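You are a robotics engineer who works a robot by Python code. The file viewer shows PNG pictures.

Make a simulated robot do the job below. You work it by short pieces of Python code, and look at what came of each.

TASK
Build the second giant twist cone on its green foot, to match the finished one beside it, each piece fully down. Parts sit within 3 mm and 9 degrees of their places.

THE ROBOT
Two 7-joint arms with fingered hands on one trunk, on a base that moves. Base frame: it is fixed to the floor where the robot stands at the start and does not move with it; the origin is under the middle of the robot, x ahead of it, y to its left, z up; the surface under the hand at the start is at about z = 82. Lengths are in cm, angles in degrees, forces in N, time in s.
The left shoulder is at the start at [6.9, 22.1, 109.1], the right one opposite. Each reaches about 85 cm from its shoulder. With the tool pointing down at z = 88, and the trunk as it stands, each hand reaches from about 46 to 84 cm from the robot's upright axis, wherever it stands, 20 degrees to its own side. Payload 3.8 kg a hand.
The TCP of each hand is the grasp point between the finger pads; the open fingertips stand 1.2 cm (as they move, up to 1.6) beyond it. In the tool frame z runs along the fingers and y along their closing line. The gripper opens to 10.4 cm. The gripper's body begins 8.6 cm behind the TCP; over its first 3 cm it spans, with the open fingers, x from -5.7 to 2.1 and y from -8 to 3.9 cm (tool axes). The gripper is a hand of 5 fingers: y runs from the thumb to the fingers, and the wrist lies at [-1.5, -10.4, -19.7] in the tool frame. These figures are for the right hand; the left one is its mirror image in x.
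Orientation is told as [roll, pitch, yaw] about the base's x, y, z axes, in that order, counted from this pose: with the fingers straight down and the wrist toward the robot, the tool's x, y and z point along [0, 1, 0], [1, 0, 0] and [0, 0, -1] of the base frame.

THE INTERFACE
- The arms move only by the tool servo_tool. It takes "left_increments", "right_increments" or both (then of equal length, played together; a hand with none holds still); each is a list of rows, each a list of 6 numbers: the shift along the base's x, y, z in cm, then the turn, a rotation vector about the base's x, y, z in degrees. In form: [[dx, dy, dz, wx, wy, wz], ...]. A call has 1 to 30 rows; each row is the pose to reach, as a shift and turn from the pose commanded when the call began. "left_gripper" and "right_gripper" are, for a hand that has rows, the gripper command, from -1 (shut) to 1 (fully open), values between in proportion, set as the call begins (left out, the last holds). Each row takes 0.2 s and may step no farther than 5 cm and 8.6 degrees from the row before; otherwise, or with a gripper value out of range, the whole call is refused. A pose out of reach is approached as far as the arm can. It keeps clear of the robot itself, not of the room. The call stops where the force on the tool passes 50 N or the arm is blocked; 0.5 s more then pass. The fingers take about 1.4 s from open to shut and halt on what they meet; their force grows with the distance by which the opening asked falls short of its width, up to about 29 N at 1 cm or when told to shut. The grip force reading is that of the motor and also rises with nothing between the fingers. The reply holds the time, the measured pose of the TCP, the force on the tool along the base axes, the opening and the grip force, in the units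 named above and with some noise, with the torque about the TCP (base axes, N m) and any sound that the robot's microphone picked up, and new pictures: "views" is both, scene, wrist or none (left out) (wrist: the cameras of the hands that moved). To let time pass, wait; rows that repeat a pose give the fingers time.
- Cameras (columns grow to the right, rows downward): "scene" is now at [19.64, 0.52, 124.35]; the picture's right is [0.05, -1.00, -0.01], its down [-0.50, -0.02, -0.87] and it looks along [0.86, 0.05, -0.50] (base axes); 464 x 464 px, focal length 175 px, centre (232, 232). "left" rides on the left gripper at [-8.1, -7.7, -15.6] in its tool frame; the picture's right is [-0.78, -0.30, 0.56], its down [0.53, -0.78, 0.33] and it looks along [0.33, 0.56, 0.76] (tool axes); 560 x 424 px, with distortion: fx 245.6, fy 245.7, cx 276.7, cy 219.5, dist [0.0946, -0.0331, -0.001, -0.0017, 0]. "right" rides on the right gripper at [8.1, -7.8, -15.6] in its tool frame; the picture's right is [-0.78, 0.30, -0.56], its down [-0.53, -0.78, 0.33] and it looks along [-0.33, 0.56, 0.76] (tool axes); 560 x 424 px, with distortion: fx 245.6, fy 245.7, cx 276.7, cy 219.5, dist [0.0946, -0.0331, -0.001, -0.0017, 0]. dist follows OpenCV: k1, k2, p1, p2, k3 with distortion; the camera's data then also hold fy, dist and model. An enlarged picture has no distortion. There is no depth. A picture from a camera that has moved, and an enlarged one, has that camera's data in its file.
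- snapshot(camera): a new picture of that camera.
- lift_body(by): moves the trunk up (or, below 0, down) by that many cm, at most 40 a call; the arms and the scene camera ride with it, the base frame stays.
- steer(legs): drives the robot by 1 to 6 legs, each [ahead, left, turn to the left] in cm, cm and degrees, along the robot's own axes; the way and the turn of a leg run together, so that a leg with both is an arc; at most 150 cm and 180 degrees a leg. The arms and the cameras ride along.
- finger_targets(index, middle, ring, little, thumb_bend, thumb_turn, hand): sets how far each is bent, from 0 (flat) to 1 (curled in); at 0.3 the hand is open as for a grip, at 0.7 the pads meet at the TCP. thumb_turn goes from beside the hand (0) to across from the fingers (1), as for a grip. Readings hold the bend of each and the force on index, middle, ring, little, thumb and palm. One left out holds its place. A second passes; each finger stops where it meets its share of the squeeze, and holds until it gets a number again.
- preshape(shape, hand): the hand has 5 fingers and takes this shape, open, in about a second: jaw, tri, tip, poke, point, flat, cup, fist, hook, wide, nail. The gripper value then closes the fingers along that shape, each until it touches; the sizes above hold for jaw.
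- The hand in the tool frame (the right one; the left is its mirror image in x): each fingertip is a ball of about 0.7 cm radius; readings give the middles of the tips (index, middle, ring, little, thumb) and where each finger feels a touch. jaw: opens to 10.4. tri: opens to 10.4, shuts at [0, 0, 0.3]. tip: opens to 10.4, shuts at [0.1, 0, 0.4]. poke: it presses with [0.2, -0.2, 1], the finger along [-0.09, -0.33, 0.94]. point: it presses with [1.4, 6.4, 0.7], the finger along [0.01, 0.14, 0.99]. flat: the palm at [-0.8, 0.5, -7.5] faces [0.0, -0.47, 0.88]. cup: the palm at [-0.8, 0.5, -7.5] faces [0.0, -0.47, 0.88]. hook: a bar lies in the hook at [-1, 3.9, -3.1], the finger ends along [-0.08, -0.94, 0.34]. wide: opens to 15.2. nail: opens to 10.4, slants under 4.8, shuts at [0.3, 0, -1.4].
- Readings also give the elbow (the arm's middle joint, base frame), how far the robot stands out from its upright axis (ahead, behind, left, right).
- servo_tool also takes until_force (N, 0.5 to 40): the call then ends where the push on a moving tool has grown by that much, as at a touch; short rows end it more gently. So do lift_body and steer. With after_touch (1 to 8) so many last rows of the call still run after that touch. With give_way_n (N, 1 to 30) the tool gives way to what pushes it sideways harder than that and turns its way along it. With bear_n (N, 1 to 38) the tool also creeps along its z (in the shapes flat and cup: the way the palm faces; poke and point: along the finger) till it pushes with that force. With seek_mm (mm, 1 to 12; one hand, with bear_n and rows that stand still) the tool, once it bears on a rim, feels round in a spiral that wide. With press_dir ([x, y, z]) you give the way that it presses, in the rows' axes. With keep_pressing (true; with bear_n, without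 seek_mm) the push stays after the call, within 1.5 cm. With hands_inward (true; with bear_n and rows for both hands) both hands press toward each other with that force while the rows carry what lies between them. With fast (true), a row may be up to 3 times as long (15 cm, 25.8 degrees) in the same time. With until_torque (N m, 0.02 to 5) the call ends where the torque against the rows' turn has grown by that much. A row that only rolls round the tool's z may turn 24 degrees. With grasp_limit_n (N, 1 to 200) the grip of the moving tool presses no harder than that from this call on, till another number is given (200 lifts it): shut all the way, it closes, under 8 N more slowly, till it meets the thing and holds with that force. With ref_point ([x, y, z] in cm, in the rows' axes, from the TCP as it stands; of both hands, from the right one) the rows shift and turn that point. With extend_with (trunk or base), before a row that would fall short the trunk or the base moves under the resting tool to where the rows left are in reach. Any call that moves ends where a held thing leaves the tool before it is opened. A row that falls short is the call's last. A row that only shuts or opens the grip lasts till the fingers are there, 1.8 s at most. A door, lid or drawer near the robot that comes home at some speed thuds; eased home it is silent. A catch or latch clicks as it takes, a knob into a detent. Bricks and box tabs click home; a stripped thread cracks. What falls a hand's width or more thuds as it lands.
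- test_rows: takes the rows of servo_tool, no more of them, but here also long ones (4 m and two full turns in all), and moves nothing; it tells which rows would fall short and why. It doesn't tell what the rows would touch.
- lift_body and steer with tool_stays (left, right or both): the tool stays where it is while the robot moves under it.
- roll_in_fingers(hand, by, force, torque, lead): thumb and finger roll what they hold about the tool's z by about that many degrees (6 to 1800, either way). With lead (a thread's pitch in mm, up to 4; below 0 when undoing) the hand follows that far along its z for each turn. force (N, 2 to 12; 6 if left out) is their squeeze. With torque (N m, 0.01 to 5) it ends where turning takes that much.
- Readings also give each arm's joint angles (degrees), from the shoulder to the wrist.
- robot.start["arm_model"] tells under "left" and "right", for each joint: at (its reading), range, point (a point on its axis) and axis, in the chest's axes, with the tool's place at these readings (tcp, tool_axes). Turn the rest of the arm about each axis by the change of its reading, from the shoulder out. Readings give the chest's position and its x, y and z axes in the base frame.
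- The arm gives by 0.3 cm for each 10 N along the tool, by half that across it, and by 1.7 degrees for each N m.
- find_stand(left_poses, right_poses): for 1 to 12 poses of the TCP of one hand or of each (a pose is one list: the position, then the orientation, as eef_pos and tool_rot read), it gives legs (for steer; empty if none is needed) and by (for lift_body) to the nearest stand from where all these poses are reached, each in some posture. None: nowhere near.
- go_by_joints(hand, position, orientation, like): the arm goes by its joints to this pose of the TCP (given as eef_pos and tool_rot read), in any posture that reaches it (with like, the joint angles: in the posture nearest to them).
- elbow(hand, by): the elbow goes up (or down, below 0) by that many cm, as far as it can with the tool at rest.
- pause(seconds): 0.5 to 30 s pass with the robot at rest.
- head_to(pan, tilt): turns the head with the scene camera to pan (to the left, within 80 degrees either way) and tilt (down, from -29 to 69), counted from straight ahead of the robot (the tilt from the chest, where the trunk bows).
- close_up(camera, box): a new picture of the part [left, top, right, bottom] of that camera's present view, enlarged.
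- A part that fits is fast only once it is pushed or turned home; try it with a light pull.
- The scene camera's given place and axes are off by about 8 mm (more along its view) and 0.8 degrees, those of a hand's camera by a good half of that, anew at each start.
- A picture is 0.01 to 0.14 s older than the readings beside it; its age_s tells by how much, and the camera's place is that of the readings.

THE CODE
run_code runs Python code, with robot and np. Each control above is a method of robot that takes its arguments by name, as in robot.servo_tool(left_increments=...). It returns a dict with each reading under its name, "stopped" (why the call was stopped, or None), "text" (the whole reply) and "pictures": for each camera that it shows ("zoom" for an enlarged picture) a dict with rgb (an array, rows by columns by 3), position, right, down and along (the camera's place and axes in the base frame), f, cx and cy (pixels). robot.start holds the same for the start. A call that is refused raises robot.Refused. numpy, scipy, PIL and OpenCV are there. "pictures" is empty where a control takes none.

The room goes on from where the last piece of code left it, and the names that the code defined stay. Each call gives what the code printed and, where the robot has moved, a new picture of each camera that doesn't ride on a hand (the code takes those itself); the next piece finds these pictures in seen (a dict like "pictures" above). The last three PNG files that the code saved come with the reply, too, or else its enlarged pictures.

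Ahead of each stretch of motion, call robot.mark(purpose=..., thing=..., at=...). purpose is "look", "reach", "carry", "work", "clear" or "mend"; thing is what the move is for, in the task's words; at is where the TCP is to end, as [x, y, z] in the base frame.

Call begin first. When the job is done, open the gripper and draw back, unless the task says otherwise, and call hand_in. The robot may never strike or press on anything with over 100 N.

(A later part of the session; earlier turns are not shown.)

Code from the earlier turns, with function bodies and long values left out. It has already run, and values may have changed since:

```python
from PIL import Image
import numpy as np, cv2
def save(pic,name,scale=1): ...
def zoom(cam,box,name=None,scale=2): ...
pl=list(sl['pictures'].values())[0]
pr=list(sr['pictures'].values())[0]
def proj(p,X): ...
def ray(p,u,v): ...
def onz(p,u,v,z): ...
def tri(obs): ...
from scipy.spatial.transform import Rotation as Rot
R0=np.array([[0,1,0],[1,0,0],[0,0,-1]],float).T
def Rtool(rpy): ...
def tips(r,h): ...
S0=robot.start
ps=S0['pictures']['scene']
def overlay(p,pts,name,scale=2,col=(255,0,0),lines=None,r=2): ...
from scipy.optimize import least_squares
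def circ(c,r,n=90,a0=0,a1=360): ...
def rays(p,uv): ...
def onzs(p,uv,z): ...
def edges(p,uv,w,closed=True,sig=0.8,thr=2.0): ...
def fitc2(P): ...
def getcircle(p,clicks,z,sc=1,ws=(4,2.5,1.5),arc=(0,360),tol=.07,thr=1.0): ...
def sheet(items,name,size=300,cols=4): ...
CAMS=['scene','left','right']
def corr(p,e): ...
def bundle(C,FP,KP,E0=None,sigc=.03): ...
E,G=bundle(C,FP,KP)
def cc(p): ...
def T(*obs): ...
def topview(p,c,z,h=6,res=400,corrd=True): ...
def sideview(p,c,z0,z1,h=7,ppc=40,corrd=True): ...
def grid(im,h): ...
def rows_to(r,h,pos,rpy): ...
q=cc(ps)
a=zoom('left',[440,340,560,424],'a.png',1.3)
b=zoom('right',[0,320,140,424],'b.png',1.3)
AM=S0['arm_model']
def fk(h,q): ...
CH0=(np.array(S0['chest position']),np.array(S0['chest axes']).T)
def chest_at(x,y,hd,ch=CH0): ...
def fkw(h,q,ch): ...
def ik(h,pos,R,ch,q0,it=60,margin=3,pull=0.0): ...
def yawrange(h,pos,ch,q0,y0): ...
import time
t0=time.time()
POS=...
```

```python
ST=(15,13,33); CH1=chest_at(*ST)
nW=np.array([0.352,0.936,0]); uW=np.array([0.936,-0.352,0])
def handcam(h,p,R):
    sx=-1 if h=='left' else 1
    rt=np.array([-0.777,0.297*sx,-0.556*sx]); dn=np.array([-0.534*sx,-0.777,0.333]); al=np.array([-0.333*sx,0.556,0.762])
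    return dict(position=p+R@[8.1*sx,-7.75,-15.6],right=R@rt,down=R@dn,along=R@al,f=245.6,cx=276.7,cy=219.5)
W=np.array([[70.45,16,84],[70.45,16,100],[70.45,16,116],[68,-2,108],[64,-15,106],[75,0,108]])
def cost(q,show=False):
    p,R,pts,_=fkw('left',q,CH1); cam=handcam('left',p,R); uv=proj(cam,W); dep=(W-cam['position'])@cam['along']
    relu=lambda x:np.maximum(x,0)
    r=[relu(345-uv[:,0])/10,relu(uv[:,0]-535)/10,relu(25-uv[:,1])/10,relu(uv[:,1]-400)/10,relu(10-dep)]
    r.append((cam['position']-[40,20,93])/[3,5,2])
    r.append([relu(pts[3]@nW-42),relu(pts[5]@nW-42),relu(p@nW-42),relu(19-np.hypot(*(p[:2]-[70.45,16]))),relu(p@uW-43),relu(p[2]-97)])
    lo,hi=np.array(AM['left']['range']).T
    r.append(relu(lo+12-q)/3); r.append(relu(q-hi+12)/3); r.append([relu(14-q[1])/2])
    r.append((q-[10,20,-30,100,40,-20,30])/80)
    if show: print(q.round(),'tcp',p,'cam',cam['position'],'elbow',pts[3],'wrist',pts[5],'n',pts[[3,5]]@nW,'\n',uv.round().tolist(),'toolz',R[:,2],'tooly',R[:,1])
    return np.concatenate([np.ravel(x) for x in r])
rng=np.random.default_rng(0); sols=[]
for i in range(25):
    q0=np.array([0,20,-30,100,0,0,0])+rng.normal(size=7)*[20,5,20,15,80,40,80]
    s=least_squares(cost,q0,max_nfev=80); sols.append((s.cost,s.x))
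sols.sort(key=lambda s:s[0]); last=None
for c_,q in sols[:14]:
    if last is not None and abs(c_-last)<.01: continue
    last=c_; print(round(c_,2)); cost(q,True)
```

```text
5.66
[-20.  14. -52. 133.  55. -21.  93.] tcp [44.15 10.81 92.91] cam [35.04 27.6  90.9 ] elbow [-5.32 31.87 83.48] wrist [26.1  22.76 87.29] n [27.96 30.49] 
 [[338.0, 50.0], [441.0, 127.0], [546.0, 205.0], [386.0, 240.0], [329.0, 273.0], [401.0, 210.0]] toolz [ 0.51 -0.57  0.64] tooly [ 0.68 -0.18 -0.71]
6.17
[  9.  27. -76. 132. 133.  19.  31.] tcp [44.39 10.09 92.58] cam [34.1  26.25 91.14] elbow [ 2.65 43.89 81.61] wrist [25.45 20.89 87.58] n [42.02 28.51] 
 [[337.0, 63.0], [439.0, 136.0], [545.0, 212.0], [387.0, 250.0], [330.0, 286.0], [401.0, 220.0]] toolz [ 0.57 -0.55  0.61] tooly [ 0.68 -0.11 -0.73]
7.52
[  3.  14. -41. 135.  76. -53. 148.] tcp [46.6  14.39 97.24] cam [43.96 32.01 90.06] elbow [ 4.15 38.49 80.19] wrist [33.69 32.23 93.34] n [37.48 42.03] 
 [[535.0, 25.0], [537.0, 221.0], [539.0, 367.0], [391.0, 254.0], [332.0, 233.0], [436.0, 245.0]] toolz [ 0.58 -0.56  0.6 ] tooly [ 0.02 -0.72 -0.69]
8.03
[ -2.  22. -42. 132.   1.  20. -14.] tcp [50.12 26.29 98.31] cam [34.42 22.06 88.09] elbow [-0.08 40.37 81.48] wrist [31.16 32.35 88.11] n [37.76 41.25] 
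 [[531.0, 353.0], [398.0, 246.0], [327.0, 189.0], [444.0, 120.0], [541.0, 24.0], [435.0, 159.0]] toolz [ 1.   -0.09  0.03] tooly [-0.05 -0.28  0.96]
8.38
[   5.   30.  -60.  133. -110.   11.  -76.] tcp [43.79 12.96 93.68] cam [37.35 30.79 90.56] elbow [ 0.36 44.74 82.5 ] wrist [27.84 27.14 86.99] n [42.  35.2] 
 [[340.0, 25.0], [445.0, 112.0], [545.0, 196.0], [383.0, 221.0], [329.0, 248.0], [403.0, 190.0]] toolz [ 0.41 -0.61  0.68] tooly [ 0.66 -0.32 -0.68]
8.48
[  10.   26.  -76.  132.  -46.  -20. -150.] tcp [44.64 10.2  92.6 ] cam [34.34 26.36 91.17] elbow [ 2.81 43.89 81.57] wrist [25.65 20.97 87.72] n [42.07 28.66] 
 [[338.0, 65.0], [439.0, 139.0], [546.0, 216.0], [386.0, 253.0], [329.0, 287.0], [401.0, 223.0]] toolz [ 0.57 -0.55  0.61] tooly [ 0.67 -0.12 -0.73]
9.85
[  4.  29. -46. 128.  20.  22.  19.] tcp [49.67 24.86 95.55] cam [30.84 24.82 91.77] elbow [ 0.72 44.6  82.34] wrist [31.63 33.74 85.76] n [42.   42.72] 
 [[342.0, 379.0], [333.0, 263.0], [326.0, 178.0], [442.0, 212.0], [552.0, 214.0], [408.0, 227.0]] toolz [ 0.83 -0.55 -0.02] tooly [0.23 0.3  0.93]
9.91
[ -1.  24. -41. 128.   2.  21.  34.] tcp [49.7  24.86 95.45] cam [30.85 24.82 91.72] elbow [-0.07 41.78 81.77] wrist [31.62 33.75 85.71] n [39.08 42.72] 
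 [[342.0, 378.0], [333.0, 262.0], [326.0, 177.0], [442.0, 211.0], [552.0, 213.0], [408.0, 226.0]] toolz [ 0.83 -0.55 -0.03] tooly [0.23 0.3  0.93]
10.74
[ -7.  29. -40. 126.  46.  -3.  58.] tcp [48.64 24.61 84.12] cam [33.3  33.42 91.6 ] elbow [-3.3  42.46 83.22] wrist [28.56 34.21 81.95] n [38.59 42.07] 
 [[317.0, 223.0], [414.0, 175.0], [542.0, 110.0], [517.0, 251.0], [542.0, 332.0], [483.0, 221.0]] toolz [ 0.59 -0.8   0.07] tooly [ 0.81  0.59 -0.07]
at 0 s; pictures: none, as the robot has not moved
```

```python
def cost(q,show=False):
    p,R,pts,_=fkw('left',q,CH1); cam=handcam('left',p,R); uv=proj(cam,W); dep=(W-cam['position'])@cam['along']
    relu=lambda x:np.maximum(x,0)
    free=np.minimum(relu(335-uv[:,0]),relu(uv[:,1]-150))
    r=[free/10,relu(uv[:,0]-535)/10,relu(25-uv[:,1])/10,relu(uv[:,1]-400)/10,relu(10-dep)]
    r.append((cam['position']-[37,30,93])/[3,5,2])
    r.append([relu(pts[3]@nW-41),relu(pts[5]@nW-41),relu(p@nW-39),relu(20-np.hypot(*(p[:2]-[70.45,16]))),relu(p@uW-42),relu(p[2]-94),relu(89-p[2])])
    lo,hi=np.array(AM['left']['range']).T
    r.append(relu(lo+12-q)/3); r.append(relu(q-hi+12)/3); r.append([relu(18-q[1])/2])
    r.append((q-[0,25,-40,120,46,-10,58])/60)
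    if show: print(q.round(),'tcp',p,'cam',cam['position'],'elbow',pts[3],'wrist',pts[5],'n',pts[[3,5]]@nW,'\n',uv.round().tolist(),'toolz',R[:,2],'tooly',R[:,1])
    return np.concatenate([np.ravel(x) for x in r])
s=least_squares(cost,[-7,29,-40,126,46,-3,58.]); print(s.cost); cost(s.x,True); qL=s.x
def segd(P,A,B):
    A=np.array(A);B=np.array(B); t=np.clip((P-A)@(B-A)/((B-A)@(B-A)),0,1); return np.linalg.norm(P-A-t[:,None]*(B-A),axis=1)
def armspheres(h,q,ch):
    p,R,pts,_=fkw(h,q,ch); sx=-1 if h=='left' else 1; S=[]
    for t in np.linspace(0,1,5): S.append(np.r_[pts[1]*(1-t)+pts[3]*t,7.5])
    for t in np.linspace(0.25,1,4): S.append(np.r_[pts[3]*(1-t)+pts[5]*t,6])
    for v,r in [([-1.5,-5,-13],5),([-1.5,0,-8],5),([.6,6,0],1.5),([-4.3,6,-2],1.5),([-2,5.5,-5],3),([0,-6,0],1.5),([8.6,-8.3,-16.5],3.3)]:
        S.append(np.r_[p+R@(np.array(v)*[sx,1,1]),r])
    return np.array(S)
def clear(S):
    P=S[:,:3]; r=S[:,3]; n=P@nW; s=P@uW
    door=np.where(s>46,55.5,57.7)-n-r
    hd=segd(P,[47.4,38.3,102.5],[59,34,102.5])-1.2-r
    tab=np.linalg.norm(np.c_[np.maximum(50.5-s,0),np.maximum(P[:,2]-82,0)],axis=1)-r
    side=np.linalg.norm(np.c_[np.maximum(34.3-s,0),np.maximum(n+1.3,0),np.maximum(P[:,2]-82,0)],axis=1)-r
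    return np.array([door.min(),hd.min(),tab.min(),side.min(),(88-s-r).min()])
q0=np.array(S0['left_joint angles'])
for t in np.linspace(0,1,11):
    q=q0+t*(qL-q0); print(round(t,1),fkw('left',q,CH0)[0],fkw('left',q,CH0)[2][3],clear(armspheres('left',q,CH0)))
for t in np.linspace(0,1,6):
    ch=chest_at(*(np.array(ST)*t)); print(round(t,1),clear(armspheres('left',qL,ch)),clear(armspheres('right',S0['right_joint angles'],ch)))
def rpy_of(R): return Rot.from_matrix(R@R0.T).as_euler('xyz',degrees=True)
pL,RL,_,_=fkw('left',qL,CH0); print(pL,rpy_of(RL))
```

```text
7.0957965619234225
[-18.  18. -36. 133.  24. -12.  72.] tcp [48.53 24.06 87.26] cam [32.79 31.71 95.17] elbow [-5.12 35.01 83.14] wrist [27.53 31.6  85.76] n [30.97 39.26] 
 [[309.0, 238.0], [406.0, 198.0], [538.0, 143.0], [512.0, 285.0], [537.0, 375.0], [481.0, 250.0]] toolz [ 0.67 -0.74  0.07] tooly [ 0.74  0.66 -0.14]
0.0 [ 52.51  23.19 112.18] [ 29.17  41.07 106.44] [ 1.48 10.15 28.89 43.43 39.56]
0.1 [ 55.14  18.48 105.68] [ 29.08  40.05 102.03] [ 2.48  8.41 22.31 41.66 35.49]
0.2 [56.05 13.55 99.36] [28.06 38.98 97.61] [ 3.83  7.51 16.14 34.9  32.88]
0.3 [55.36  8.59 93.68] [26.11 37.88 93.37] [ 5.55  8.41 10.59 28.17 31.76]
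0.4 [53.33  3.81 89.02] [23.27 36.75 89.52] [ 7.61 11.79  5.36 21.76 31.98]
0.5 [50.31 -0.57 85.66] [19.64 35.59 86.24] [ 9.97 15.62  1.17 15.91 33.28]
0.6 [46.74 -4.29 83.71] [15.35 34.4  83.72] [12.6  20.09 -1.02 10.8  35.36]
0.7 [43.04 -7.14 83.14] [10.54 33.19 82.06] [15.42 24.77  1.04  6.59 37.89]
0.8 [39.57 -8.93 83.76] [ 5.43 31.95 81.39] [18.38 28.88  3.59  3.67 40.62]
0.9 [36.58 -9.55 85.25] [ 0.21 30.7  81.75] [21.39 32.62  6.62  3.6  43.38]
1.0 [34.15 -8.99 87.26] [-4.89 29.42 83.14] [24.38 35.    9.81  6.26 46.13]
0.0 [24.38 35.    9.81  6.26 46.13] [49.21 48.2  25.55 25.56 28.26]
0.2 [22.78 29.58  9.04  9.66 45.26] [41.15 40.17 25.55 23.96 26.76]
0.4 [21.   24.59  8.74 15.52 44.91] [31.49 31.41 25.55 22.24 25.81]
0.6 [18.41 20.14  8.87 21.9  45.07] [21.88 23.2  25.55 20.97 25.61]
0.8 [14.93 16.41  9.42 28.34 45.69] [12.55 15.99 25.55 20.62 26.15]
1.0 [ 8.3  13.57 10.38 34.67 46.76] [ 3.59 11.07 25.55 21.88 27.38]
[34.15 -8.99 87.26] [-94.28   7.87   8.49]
at 0 s; pictures: none, as the robot has not moved
```

```python
ST=(15.5,13,30); CH1=chest_at(*ST)
def cost2(q):
    c=np.array([clear(armspheres('left',q0+t*(q-q0),CH0)) for t in np.linspace(.4,1,7)])
    ce=clear(armspheres('left',q,CH1))
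    return np.r_[cost(q),2*np.maximum(5-c[:,2:4],0).ravel(),2*np.maximum(7-ce,0)]
best=[]
for seed in ([-18,18,-36,133,24,-12,72.],[-1,24,-41,128,2,21,34.],[3,14,-41,135,76,-53,148.],[5,28,-45,128,45,-5,58.]):
    s=least_squares(cost2,seed,max_nfev=60); print(round(s.cost,2)); cost(s.x,True); best.append(s.x)
    print(np.array([clear(armspheres('left',q0+t*(s.x-q0),CH0)) for t in np.linspace(0,1,21)]).min(0),clear(armspheres('left',s.x,CH1)))
print(clear(armspheres('right',S0['right_joint angles'],CH1)))
# emulate right-arm sequence from the planned stand
Rz=Rot.from_euler('z',-ST[2],degrees=True)
def emu(seq):
    rows=[]
    for pos,y in seq:
        pp=Rz.apply(np.array(pos)-[ST[0],ST[1],0]); rows.append(rows_to(S0,'right',pp,[0,0,y-ST[2]]))
    t=robot.test_rows(right_increments=rows)['text']; print(t.split('right fingertips')[0])
emu([([72,-5,108],50),([78.3,-19.35,104],65),([78.3,-19.35,98.5],65),([78.3,-19.35,105],65),([70.45,16,105],65),([70.45,16,99],65),([70.45,16,106],65),([63.65,-15.4,100],30),([63.65,-15.4,87.3],30),([63.65,-15.4,105],40),([70.45,16,107],80),([70.45,16,103],80)])
emu([([70.45,16,107],80),([76,-4,106],20),([79.1,-4.2,87],0),([79.1,-4.2,106],0),([72,5,110],80),([70.45,16,110],158),([70.45,16,106.5],158)])
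```

```text
5.03
[-14.  38. -36. 136. 102. -12.  31.] tcp [43.35 21.78 88.36] cam [32.33 36.8  93.06] elbow [-5.23 45.8  86.37] wrist [25.92 35.26 84.51] n [41.03 42.12] 
 [[283.0, 158.0], [381.0, 148.0], [501.0, 136.0], [420.0, 235.0], [403.0, 290.0], [413.0, 204.0]] toolz [ 0.4  -0.85  0.34] tooly [ 0.88  0.25 -0.39]
[ 1.48  7.    4.73  4.56 35.35] [ 8.03 13.74 12.38 33.74 49.13]
5.83
[ -7.  21. -42. 133.  12.   6.   5.] tcp [51.44 22.41 92.31] cam [32.37 20.43 91.06] elbow [ 0.04 39.72 81.86] wrist [31.17 30.51 87.42] n [37.19 39.53] 
 [[351.0, 316.0], [319.0, 211.0], [292.0, 126.0], [420.0, 126.0], [538.0, 93.0], [391.0, 152.0]] toolz [ 0.88 -0.4  -0.27] tooly [0.33 0.11 0.94]
[ 1.48  7.64  4.67  4.62 29.55] [11.47  6.62 11.28 31.42 44.61]
18.62
[ -4.  24. -34. 140.  88. -49. 138.] tcp [43.81 16.85 96.94] cam [41.67 34.25 89.08] elbow [ 0.75 41.85 82.01] wrist [31.31 34.73 92.03] n [39.44 43.53] 
 [[533.0, 26.0], [532.0, 205.0], [532.0, 336.0], [398.0, 239.0], [341.0, 220.0], [440.0, 229.0]] toolz [ 0.55 -0.54  0.63] tooly [ 0.04 -0.74 -0.67]
[ 1.48  8.03  7.1   3.64 36.75] [ 6.69 10.78 15.55 27.08 49.28]
1.6
[ -5.  23. -43. 130. 105. -13.  29.] tcp [48.18 18.16 94.55] cam [36.95 33.75 94.82] elbow [ 0.69 40.85 81.82] wrist [31.72 30.6  85.92] n [38.48 39.81] 
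 [[209.0, 150.0], [317.0, 150.0], [426.0, 150.0], [350.0, 243.0], [333.0, 296.0], [345.0, 211.0]] toolz [ 0.33 -0.77  0.54] tooly [ 0.93  0.18 -0.31]
[ 1.48  7.43  5.86  4.76 34.5 ] [ 9.22  9.51  8.45 33.85 42.98]
[ 5.85 13.42 25.55 21.52 25.41]
every row is in reach

every row is in reach
at 0 s; pictures: scene
```

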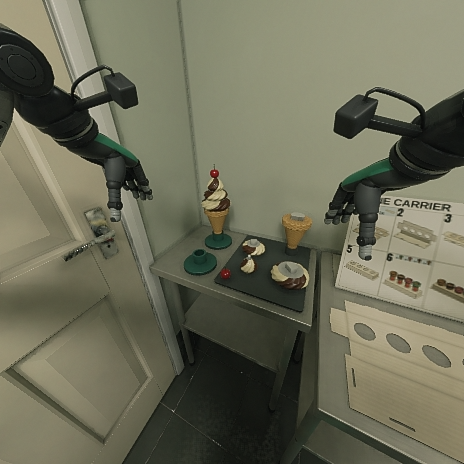

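```python
qL=best[3]; pL,RL,_,_=fkw('left',qL,CH0); print(pL,rpy_of(RL))
robot.mark(purpose='clear',thing='left arm away from the door before driving up to the table',at=[float(v) for v in pL])
r=robot.go_by_joints(hand='left',position=[float(v) for v in pL],orientation=[float(v) for v in rpy_of(RL)],like=[float(v) for v in qL])
print(r['text'])
```

```text
[ 30.88 -11.87  94.55] [-124.81   18.09  -19.07]
Traceback (most recent call last):
  File "code19", line 3, in <module>
    r=robot.go_by_joints(hand='left',position=[float(v) for v in pL],orientation=[float(v) for v in rpy_of(RL)],like=[float(v) for v in qL])
Refused: it found no way there; nothing moved
at 0 s; pictures: scene
```

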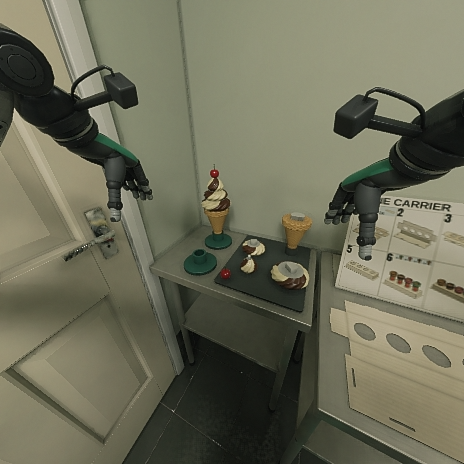

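```python
def pathinfo(qa,qb,h='left',ch=CH0):
    P=np.array([fkw(h,qa+t*(qb-qa),ch)[0] for t in np.linspace(0,1,21)])
    return round(min(P[0,2],P[-1,2])-P[:,2].min(),1), round(segd(P,P[0],P[-1]).max(),1)
for q in best:
    p,R,_,_=fkw('left',q,CH0)
    print(q.round(),pathinfo(q0,q))
    print(robot.test_rows(left_increments=[rows_to(S0,'left',p,rpy_of(R))])['text'].split('left fingertips')[0])
```

```text
[-14.  38. -36. 136. 102. -12.  31.] (np.float64(1.5), np.float64(10.9))
left hand would fall short: row 1 (row 1: joint 4 at its end (1 is at the shoulder); short by 19.4 cm and 48.0 degrees; another posture of the arm reaches the last pose; with extend_with the robot looks for a place from which the rows are in reach)

[ -7.  21. -42. 133.  12.   6.   5.] (np.float64(5.8), np.float64(16.6))
left hand would fall short: row 1 (row 1: joint 4 at its end (1 is at the shoulder); short by 26.4 cm and 52.0 degrees; another posture of the arm reaches the last pose; with extend_with the robot looks for a place from which the rows are in reach)

[ -4.  24. -34. 140.  88. -49. 138.] (np.float64(6.5), np.float64(12.9))
every row is in reach

[ -5.  23. -43. 130. 105. -13.  29.] (np.float64(4.3), np.float64(11.1))
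left hand would fall short: row 1 (row 1: joint 4 at its end (1 is at the shoulder); short by 14.0 cm and 38.0 degrees; another posture of the arm reaches the last pose; with extend_with the robot looks for a place from which the rows are in reach)
at 0 s; pictures: scene
```

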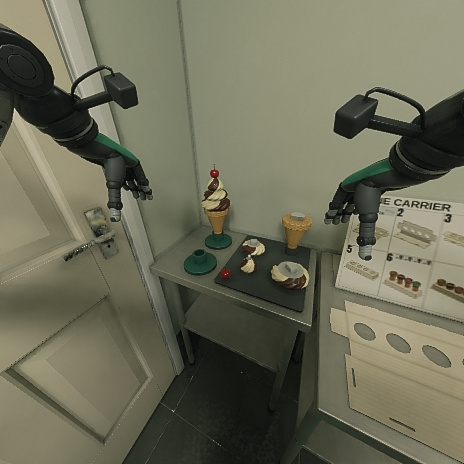

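```python
def cost3(q):
    P=np.array([fkw('left',q0+t*(q-q0),CH0)[0] for t in np.linspace(.5,1,8)])
    return np.r_[cost2(q),2*np.maximum(P[-1,2]-P[:,2]-1.5,0)]
s=least_squares(cost3,best[3],max_nfev=80); print(s.cost); cost(s.x,True); qL=s.x
print(pathinfo(q0,qL),np.array([clear(armspheres('left',q0+t*(qL-q0),CH0)) for t in np.linspace(0,1,21)]).min(0),clear(armspheres('left',qL,CH1)))
SR=armspheres('right',S0['right_joint angles'],CH0)
for t in np.linspace(0,1,6):
    SL=armspheres('left',q0+t*(qL-q0),CH0); print(t,(np.linalg.norm(SL[:,None,:3]-SR[None,:,:3],axis=2)-SL[:,None,3]-SR[None,:,3]).min())
rows=[]
for t in np.linspace(0,1,25)[1:]:
    p,R,_,_=fkw('left',q0+t*(qL-q0),CH0); rows.append(rows_to(S0,'left',p,rpy_of(R)))
print(robot.test_rows(left_increments=rows)['text'])
```

```text
2.7709651965249913
[  2.  25. -46. 126. 125. -11.  13.] tcp [49.43 18.42 94.23] cam [38.4  34.15 94.2 ] elbow [ 2.94 43.16 81.65] wrist [33.38 31.08 85.15] n [41.44 40.84] 
 [[205.0, 155.0], [315.0, 153.0], [426.0, 152.0], [350.0, 245.0], [333.0, 298.0], [344.0, 212.0]] toolz [ 0.3  -0.78  0.55] tooly [ 0.94  0.17 -0.28]
(np.float64(1.8), np.float64(9.0)) [ 1.48  7.31  8.08  4.56 34.84] [ 8.32  8.66  7.37 34.32 41.83]
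0.0 17.925049182918023
0.2 14.003052593745945
0.4 15.429516828060478
0.6000000000000001 12.92700274389176
0.8 11.20432591112355
1.0 13.97851980966998
every row is in reach
left fingertips at the last pose, as now bent (base frame): [[37.5, -14.2, 93.2], [36.9, -15.1, 91.9], [36.3, -15.6, 90.3], [35.7, -14.6, 88.2], [26.7, -10.5, 96.0]]
at 0 s; pictures: scene
```

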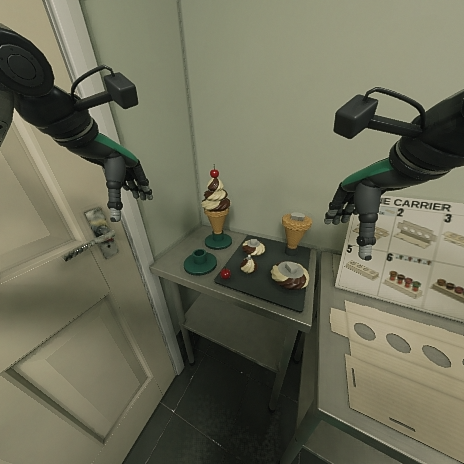

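```python
pL,RL,_,_=fkw('left',qL,CH0); print(pL,rpy_of(RL))
fl=lambda v:[float(x) for x in v]
robot.mark(purpose='clear',thing='left arm away from the door before driving up to the table',at=fl(pL))
r=robot.go_by_joints(hand='left',position=fl(pL),orientation=fl(rpy_of(RL)),like=fl(qL))
print(r['text'])
```

```text
[ 32.09 -12.27  94.23] [-125.04   16.48  -19.87]
Traceback (most recent call last):
  File "code22", line 4, in <module>
    r=robot.go_by_joints(hand='left',position=fl(pL),orientation=fl(rpy_of(RL)),like=fl(qL))
Refused: it found no way there; nothing moved
at 0 s; pictures: scene
```

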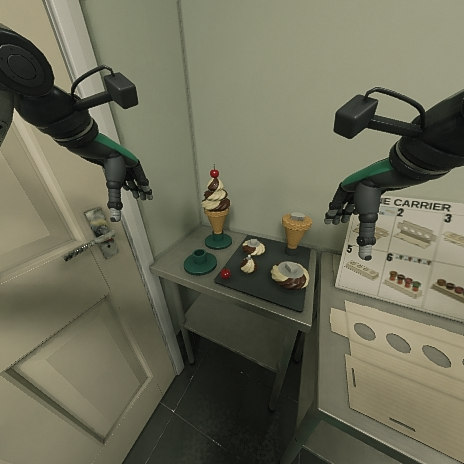

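```python
q=q0.copy()
for t in np.linspace(0,1,25)[1:]:
    p,R,pts,_=fkw('left',q0+t*(qL-q0),CH0)
    q,e=ik('left',p,R,CH0,q,margin=0)
    if round(t*24)%3==0: print(round(t,2),q.round(),fkw('left',q,CH0)[2][3],pts[3],clear(armspheres('left',q,CH0)))
rw=np.array(rows); print(np.linalg.norm(np.diff(rw[:,:3],axis=0),axis=1).max(), max(np.degrees((Rot.from_rotvec(np.radians(b_[3:]))*Rot.from_rotvec(np.radians(a_[3:])).inv()).magnitude()) for a_,b_ in zip(rw[:-1],rw[1:])))
```

```text
0.12 [  76.   39.  -30.  109.   66. -104.   33.] [ 29.32  39.38 101.15] [ 29.01  40.09 101.92] [ 3.02  7.99 20.45 38.81 35.58]
0.25 [ 64.  34. -30. 111.  72. -94.  30.] [28.09 37.42 95.63] [27.88 39.07 97.4 ] [ 5.29  7.53 14.05 26.97 34.94]
0.38 [ 51.  29. -29. 114.  78. -83.  27.] [25.37 35.2  90.3 ] [25.78 38.03 93.11] [ 8.32 10.23  9.19 17.33 36.7 ]
0.5 [ 38.  24. -29. 116.  84. -74.  25.] [21.15 32.76 85.64] [22.77 36.95 89.25] [12.1  14.92  8.13 11.78 39.52]
0.62 [ 25.  19. -29. 119.  89. -64.  23.] [15.64 30.13 82.15] [18.94 35.85 86.02] [16.49 20.35  9.8   8.15 42.2 ]
0.75 [ 11.  13. -29. 121.  93. -54.  23.] [ 9.23 27.47 80.24] [14.45 34.72 83.59] [21.24 25.62 11.41  7.39 44.09]
0.88 [ -2.   9. -30. 124.  94. -44.  26.] [ 2.52 25.03 80.13] [ 9.47 33.57 82.1 ] [25.89 29.73 11.35  6.87 45.32]
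1.0 [-14.   5. -32. 126.  92. -33.  32.] [-3.76 23.24 81.68] [ 4.2  32.4  81.65] [27.07 31.27 10.74  4.56 46.26]
3.7684351183863387 7.166837702061697
at 0 s; pictures: none, as the robot has not moved
```

```python
LAST={'r':S0}
def brief(r,h):
    print('t',r['time'],'stopped:',r['stopped'],'| pos',r[h+'_eef_pos'],'rot',r[h+'_tool_rot'],'F',r[h+'_wrist_force'],'T',r[h+'_wrist_torque'],'open',r[h+'_opening'],'grip',r[h+'_gripper_force'],'\n   ff',r[h+'_finger forces'],'q',r[h+'_joint angles'],'elbow',r[h+'_elbow'],'chest',r['chest position'])
path=[fkw('left',q0+t*(qL-q0),CH0)[:2] for t in np.linspace(0,1,25)]
def relrows(P0,R0_,poses): return [fl(np.r_[p-P0,np.degrees(Rot.from_matrix(R@R0_.T).as_rotvec())]) for p,R in poses]
r=robot.servo_tool(left_increments=relrows(*path[0],path[1:5])); brief(r,'left')
if np.array(r['left_elbow'])@nW<48.8 and not r['stopped']:
    r=robot.servo_tool(left_increments=relrows(*path[4],path[5:])); print(r['text'])
```

```text
t 1.3 stopped: None | pos [51.71, 12.55, 102.07] rot [-12.1, 4.2, -22.2] F [-0.5, 0.1, -1.2] T [-0.03, -0.02, -0.02] open 10.4 grip 0.0 
   ff [0.1, 0.0, 0.1, 0.0, 0.0, 0.0] q [78.8, 45.0, -40.0, 109.5, 75.0, -92.7, 34.5] elbow [28.23, 41.48, 102.74] chest [2.99, -0.02, 110.02]
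time: 5.8
left_eef_pos: [32.23, -12.38, 94.3]
left_tool_rot: [-125.2, 16.6, -19.5]
left_wrist_force: [0.0, 0.1, 0.4]
left_wrist_torque: [-0.01, -0.01, -0.01]
left_opening: 10.4
left_gripper_force: 0.2
left_shape: jaw
left_bend: [0.3, 0.3, 0.3, 0.3, 0.3, 0.97]
left_finger forces: [0.1, 0.1, 0.0, 0.0, 0.1, 0.0]
left_fingertips: [[-0.67, 5.85, 0.33], [1.14, 5.89, 0.37], [2.76, 6.03, -0.07], [4.37, 5.7, -1.98], [-0.05, -5.89, 0.22]]
left_joint angles: [-4.3, 18.4, -41.0, 126.5, 105.7, -17.4, 26.8]
left_elbow: [1.25, 29.56, 81.18]
right_eef_pos: [47.57, -17.84, 109.21]
right_tool_rot: [0.0, 0.0, 0.1]
right_wrist_force: [-0.3, -0.2, 0.6]
right_wrist_torque: [-0.01, -0.01, 0.01]
right_opening: 10.36
right_gripper_force: 0.0
right_shape: jaw
right_bend: [0.3, 0.3, 0.3, 0.3, 0.3, 0.97]
right_finger forces: [0.0, 0.1, 0.1, 0.0, 0.1, 0.0]
right_fingertips: [[0.61, 5.89, 0.33], [-1.14, 5.83, 0.39], [-2.78, 5.87, 0.03], [-4.33, 5.68, -1.95], [-0.07, -5.91, 0.19]]
right_joint angles: [-1.8, 131.4, 41.2, 119.9, 104.9, -63.8, 56.9]
right_elbow: [13.8, -43.01, 128.59]
left joints allow a turn about the tool's z of: [20.0, 0.0]
trunk travel left (down, up): [-17.5, 28.1]
robot x, y, heading: [0.11, 0.21, 0.2]
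stands out: [55.2, 38.0, 36.5, 50.6]
chest position: [3.03, -0.03, 109.87]
chest axes: [[0.9784, 0.0, -0.2066], [0.0, 1.0, 0.0001], [0.2066, -0.0001, 0.9784]]
head pan, tilt: [2.8, 18.1]
at 6 s; pictures: scene
```

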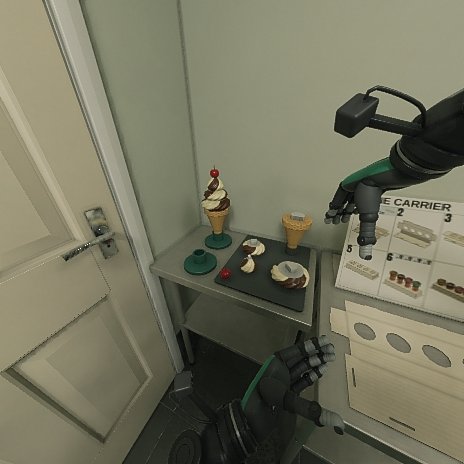

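```python
robot.mark(purpose='reach',thing='waffle cone (drive up to the table)',at=[66,21,109])
r=robot.steer(legs=[[18.5,8.6,30]]); print(r['text'])
hd=r['robot x, y, heading'][2]
r=robot.head_to(pan=-20-hd,tilt=24); print(r['head pan, tilt'],r['robot x, y, heading'])
LAST['r']=r
p=r['pictures']['scene']; print({k:v for k,v in p.items() if k!='rgb'})
def snap(cam):
    p=robot.snapshot(camera=cam)['pictures'][cam]; p['cam']=cam; return p
pl=snap('left'); pr=snap('right'); ps=snap('scene')
save(pl,'l.png',1.5); save(pr,'r.png',1.5); save(ps,'s.png',2)
```

```text
time: 8.2
left_eef_pos: [49.25, 18.12, 94.29]
left_tool_rot: [-125.2, 16.6, 10.2]
left_wrist_force: [0.3, 0.2, -0.5]
left_wrist_torque: [0.02, 0.06, -0.01]
left_opening: 10.4
left_gripper_force: 0.0
left_shape: jaw
left_bend: [0.3, 0.3, 0.3, 0.3, 0.3, 0.97]
left_finger forces: [0.0, 0.0, 0.1, 0.1, 0.0, 0.0]
left_fingertips: [[-0.67, 5.85, 0.33], [1.14, 5.89, 0.37], [2.76, 6.03, -0.07], [4.37, 5.7, -1.98], [-0.05, -5.89, 0.22]]
left_joint angles: [-4.2, 18.5, -41.0, 126.5, 105.7, -17.4, 26.9]
left_elbow: [1.28, 38.82, 81.55]
right_eef_pos: [65.53, 21.08, 109.05]
right_tool_rot: [0.0, 0.2, 29.9]
right_wrist_force: [0.4, 0.5, 0.2]
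right_wrist_torque: [-0.01, 0.01, 0.0]
right_opening: 10.36
right_gripper_force: 0.1
right_shape: jaw
right_bend: [0.3, 0.3, 0.3, 0.3, 0.3, 0.97]
right_finger forces: [0.1, 0.0, 0.1, 0.1, 0.0, 0.0]
right_fingertips: [[0.61, 5.89, 0.33], [-1.14, 5.83, 0.39], [-2.78, 5.87, 0.03], [-4.33, 5.68, -1.95], [-0.07, -5.91, 0.19]]
right_joint angles: [-1.8, 131.4, 41.2, 119.9, 104.9, -63.8, 56.9]
right_elbow: [48.46, -17.51, 128.67]
trunk travel left (down, up): [-17.5, 28.2]
robot x, y, heading: [15.48, 13.02, 30.0]
stands out: [55.3, 38.7, 36.5, 50.5]
chest position: [17.9, 14.26, 109.86]
chest axes: [[0.8483, 0.4872, -0.2075], [-0.4981, 0.8671, -0.0003], [0.1798, 0.1036, 0.9782]]
head pan, tilt: [2.8, 18.1]
[-50.0, 24.0] [15.46, 12.99, 29.9]
{'position': array([ 32.77,  13.77, 124.04]), 'right': array([-0.33, -0.93,  0.16]), 'down': array([-0.54,  0.05, -0.84]), 'along': array([ 0.77, -0.36, -0.52]), 'f': 175.2, 'cx': 232.0, 'cy': 232.0, 'age_s': 0.073}
at 10 s; pictures: scene, l.png, r.png, s.png
```

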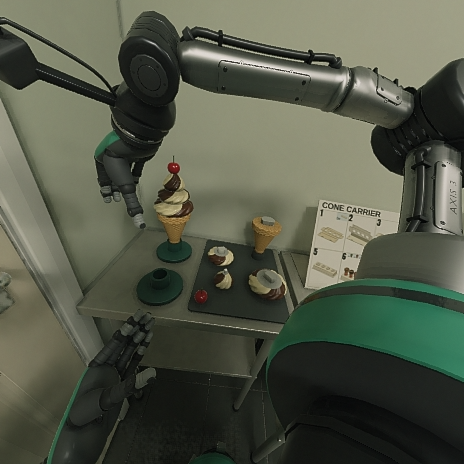

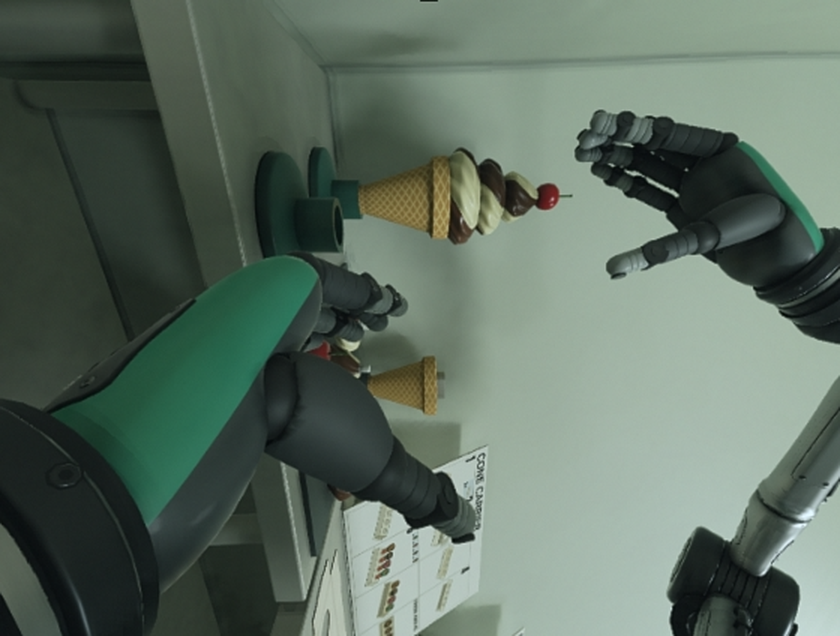

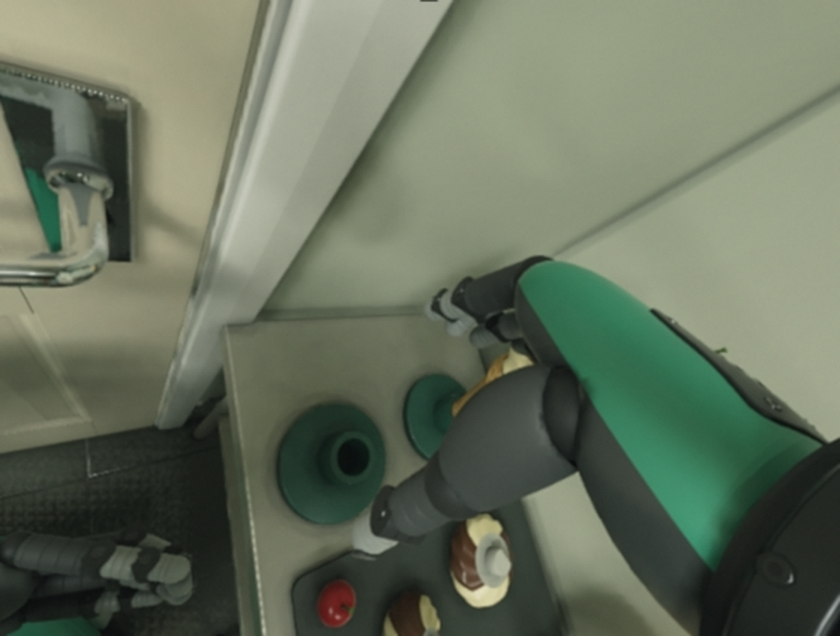

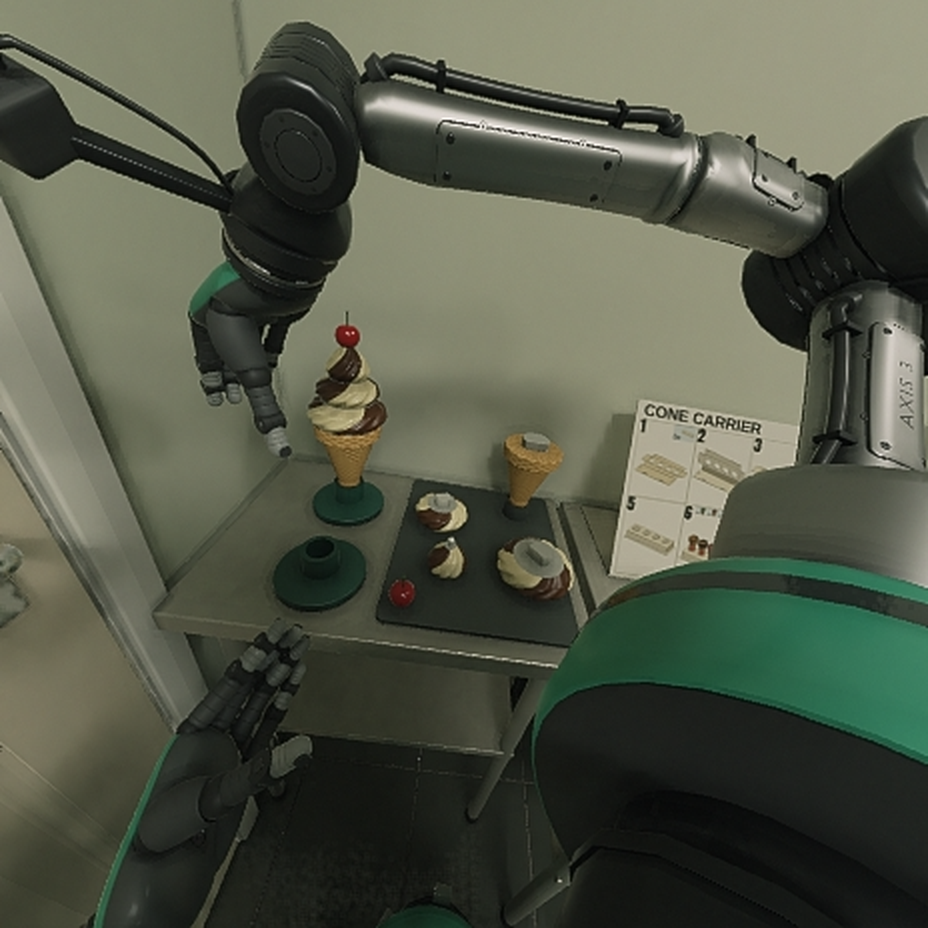

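```python
CUR={'scene':ps,'left':pl,'right':pr}
def zat(cam,X,h,name=None,scale=1.5):
    p=cc(CUR[cam]); u,v=proj(p,X)[0]; dep=(np.array(X)-p['position'])@p['along']
    Hh,Ww=p['rgb'].shape[:2]; d=np.linalg.norm(np.array(X)-p['position'])
    hp=max(h*p['f']/dep*d/dep, Hh/12)
    hx=hp*Ww/Hh
    box=[max(0,u-hx),max(0,v-hp),min(Ww,u+hx),min(Hh,v+hp)]
    z=robot.close_up(camera=cam,box=[int(round(x)) for x in box])['pictures']['zoom']; z['cam']=cam
    if name: save(z,name,scale)
    return z
def autoc(p,c,r=None,ws=(5,3,1.5),arc=(0,360),tol=.06,thr=.7):
    r=c[3] if r is None else r; q=cc(p); x=[c[0],c[1],r]; z=c[2]
    for w in ws:
        e=edges(p,proj(q,circ([x[0],x[1],z],x[2],90,*arc)),w,thr=thr)
        x,res=fitc2(onzs(q,e,z))
    k=abs(res)<tol
    return dict(p=p,e=e[k],c=np.array([x[0],x[1],z]),r=x[2],n=int(k.sum()),rms=float(np.sqrt((res[k]**2).mean())))
N={}
for k,cams in dict(hole=['scene','left','right'],mdisc=['scene','right'],bdisc=['scene'],tdisc=['scene']).items():
    for cam in cams:
        z=zat(cam,G[k][:3],5); N.setdefault(k,[]).append(autoc(z,G[k],ws=(5,3,1.5) if not(cam=='left' or k=='tdisc') else (3,2,1.5),tol=.06 if cam!='left' else .15))
        if k=='hole': N.setdefault('sock',[]).append(autoc(z,G['sock'],ws=(4,2,1.5) if cam!='left' else (3,2,1.5),thr=.4,tol=.06 if cam!='left' else .15))
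for k,v in N.items():
    for o in v: print(k,o['p']['cam'],o['c'],round(o['r'],3),o['n'],round(o['rms'],3),'prev',G[k])
sheet([o for v in N.values() for o in v],'sheet.png',260,5)
zlm=zat('left',[86.1,11.1,100],17); zlc=zat('left',[78.3,-19.35,94],7); zlf=zat('left',[70.45,16,86],6)
Image.fromarray(np.hstack([sideview(zlm,[86.1,11.1],80,118,7,26),sideview(zlc,[78.3,-19.35],80,118,7,26),sideview(zlf,G['hole'],80,118,7,26)])).save('side.png')
```

```text
hole scene [70.46 15.99 87.04] 1.841 90 0.004 prev [70.45 16.02 87.04  1.84]
hole left [70.75 16.08 87.04] 1.98 72 0.061 prev [70.45 16.02 87.04  1.84]
hole right [70.35 15.83 87.04] 1.825 90 0.005 prev [70.45 16.02 87.04  1.84]
sock scene [70.46 15.99 87.04] 2.501 90 0.013 prev [70.45 16.02 87.04  2.5 ]
sock left [70.63 16.04 87.04] 2.47 70 0.052 prev [70.45 16.02 87.04  2.5 ]
sock right [70.45 15.99 87.04] 2.485 63 0.017 prev [70.45 16.02 87.04  2.5 ]
mdisc scene [79.08 -4.29 86.  ] 2.711 81 0.015 prev [79.08 -4.23 86.    2.71]
mdisc right [78.95 -4.45 86.  ] 2.712 87 0.008 prev [79.08 -4.23 86.    2.71]
bdisc scene [ 63.61 -15.41  86.41] 4.015 88 0.009 prev [ 63.65 -15.37  86.41   4.02]
tdisc scene [67.72 -2.12 87.25] 0.902 86 0.02 prev [67.77 -2.09 87.25  0.91]
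at 10 s; pictures: sheet.png, side.png
```

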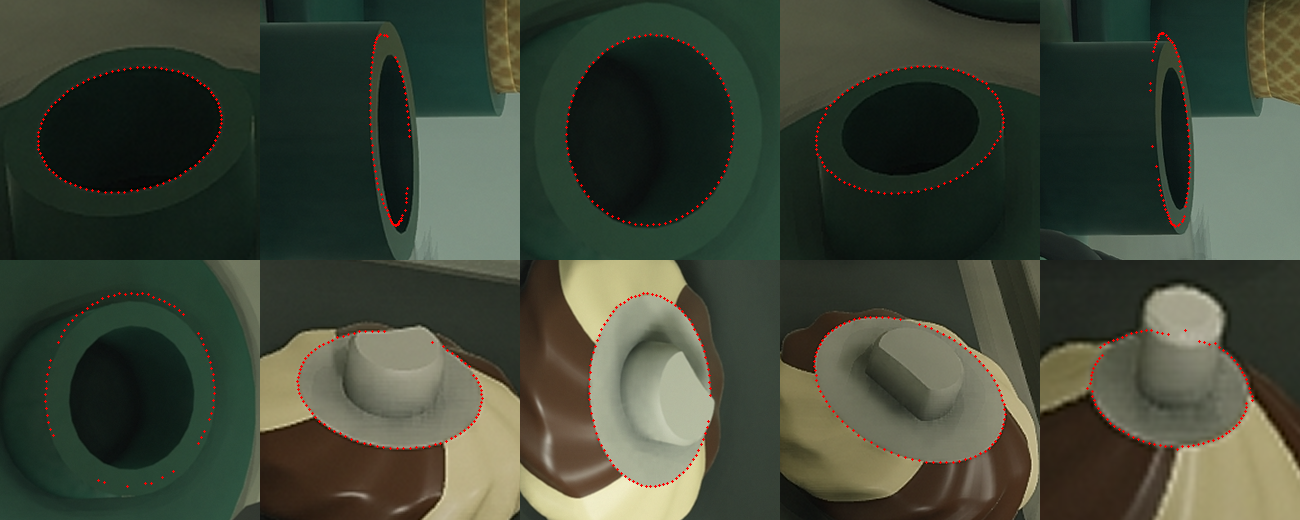

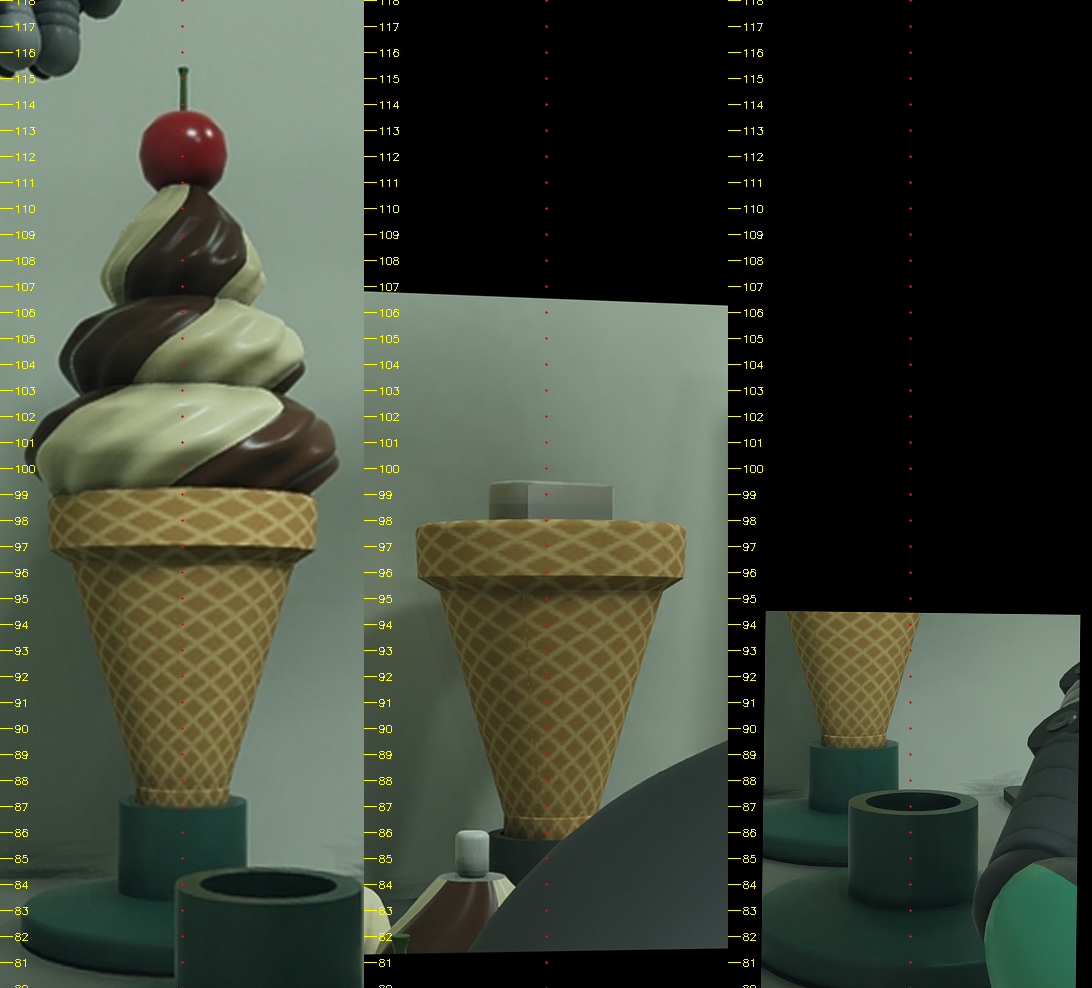

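```python
np.set_printoptions(precision=3,suppress=True)
for cam in CAMS:
    P=[snap(cam) for i in range(4)]
    print(cam,np.std([p['position'] for p in P],0),np.degrees(np.std([p['along'] for p in P],0)),np.degrees(np.std([p['right'] for p in P],0)))
print(CUR['right']['position'],N['hole'][2]['p']['position'])
def cres(q,e,c,normal=None):
    # signed distance (cm at the circle's range) of edge pixels from the projected circle
    P=circ([0,0,0],c[3],240)
    if normal is not None:
        n=np.array([normal[0],normal[1],1.]); n/=np.linalg.norm(n); ax=np.cross([0,0,1],n); P=Rot.from_rotvec(ax).apply(P)
    uv=proj(q,P+c[:3]); d=e[:,None]-uv[None]; i=(d**2).sum(2).argmin(1)
    t=np.roll(uv,-1,0)-np.roll(uv,1,0); t/=np.linalg.norm(t,axis=1)[:,None]
    dd=e-uv[i]; s=dd[:,0]*t[i,1]-dd[:,1]*t[i,0]
    return s*((np.array(c[:3])-q['position'])@q['along'])/q['f']
def autoc(p,c,ws=(5,3,1.5),arc=(0,360),tol=.04,thr=.7,shift=(0,0),normal=None):
    # free fit of the circle's 3D middle with its radius known
    q=cc(p); c=np.array(c,float); c0=c.copy()
    def pts():
        P=circ([0,0,0],c[3],90,*arc)
        if normal is not None:
            n=np.array([normal[0],normal[1],1.]); n/=np.linalg.norm(n); P=Rot.from_rotvec(np.cross([0,0,1],n)).apply(P)
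        return P+c[:3]
    for j,w in enumerate(ws):
        e=edges(p,proj(q,pts())+(np.array(shift) if j==0 else 0),w,thr=thr)
        s=least_squares(lambda x:np.r_[cres(q,e,np.r_[x,c[3]],normal),(x-c0[:3])*.03],c[:3] if not(j==0 and any(shift)) else c[:3]+(q['right']*shift[0]+q['down']*shift[1])*((c[:3]-q['position'])@q['along'])/q['f'],loss='cauchy',f_scale=.02); c[:3]=s.x
    res=cres(q,e,c,normal); k=abs(res)<tol
    return dict(p=p,e=e[k],c=c[:3].copy(),r=c[3],n=int(k.sum()),rms=float(np.sqrt((res[k]**2).mean())))
zL=N['hole'][1]['p']; zR=N['hole'][2]['p']
N['hole'][1]=autoc(zL,G['hole']+[0,0,.12,0],ws=(2,1.5,1.5)); N['sock'][1]=autoc(zL,np.r_[N['hole'][1]['c'],2.5],ws=(2,1.5,1.5))
N['sock'][2]=autoc(zR,np.r_[N['hole'][2]['c'],2.49],ws=(2,1.5,1.5),thr=.4)
for k in ('hole','sock'):
    for o in N[k]: print(k,o['p']['cam'],o['c'],o['n'],round(o['rms'],3))
sheet(N['hole']+N['sock'],'sheet.png',300,3)
zsc=zat('scene',[78.3,-19.35,95],7,'zsc.png'); save(zlc,'zlc.png',1.5)
```

```text
scene [0. 0. 0.] [0. 0. 0.] [0. 0. 0.]
left [0. 0. 0.] [0. 0. 0.] [0. 0. 0.]
right [0. 0. 0.] [0. 0. 0.] [0. 0. 0.]
[ 54.63  24.06 124.6 ] [ 54.63  24.06 124.6 ]
hole scene [70.46  15.987 87.041] 90 0.004
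hole left [70.483 15.868 87.158] 90 0.002
hole right [70.348 15.826 87.041] 90 0.005
sock scene [70.46  15.986 87.037] 90 0.013
sock left [70.447 15.876 87.164] 90 0.005
sock right [70.277 15.824 87.172] 90 0.006
at 10 s; pictures: sheet.png, zsc.png, zlc.png
```

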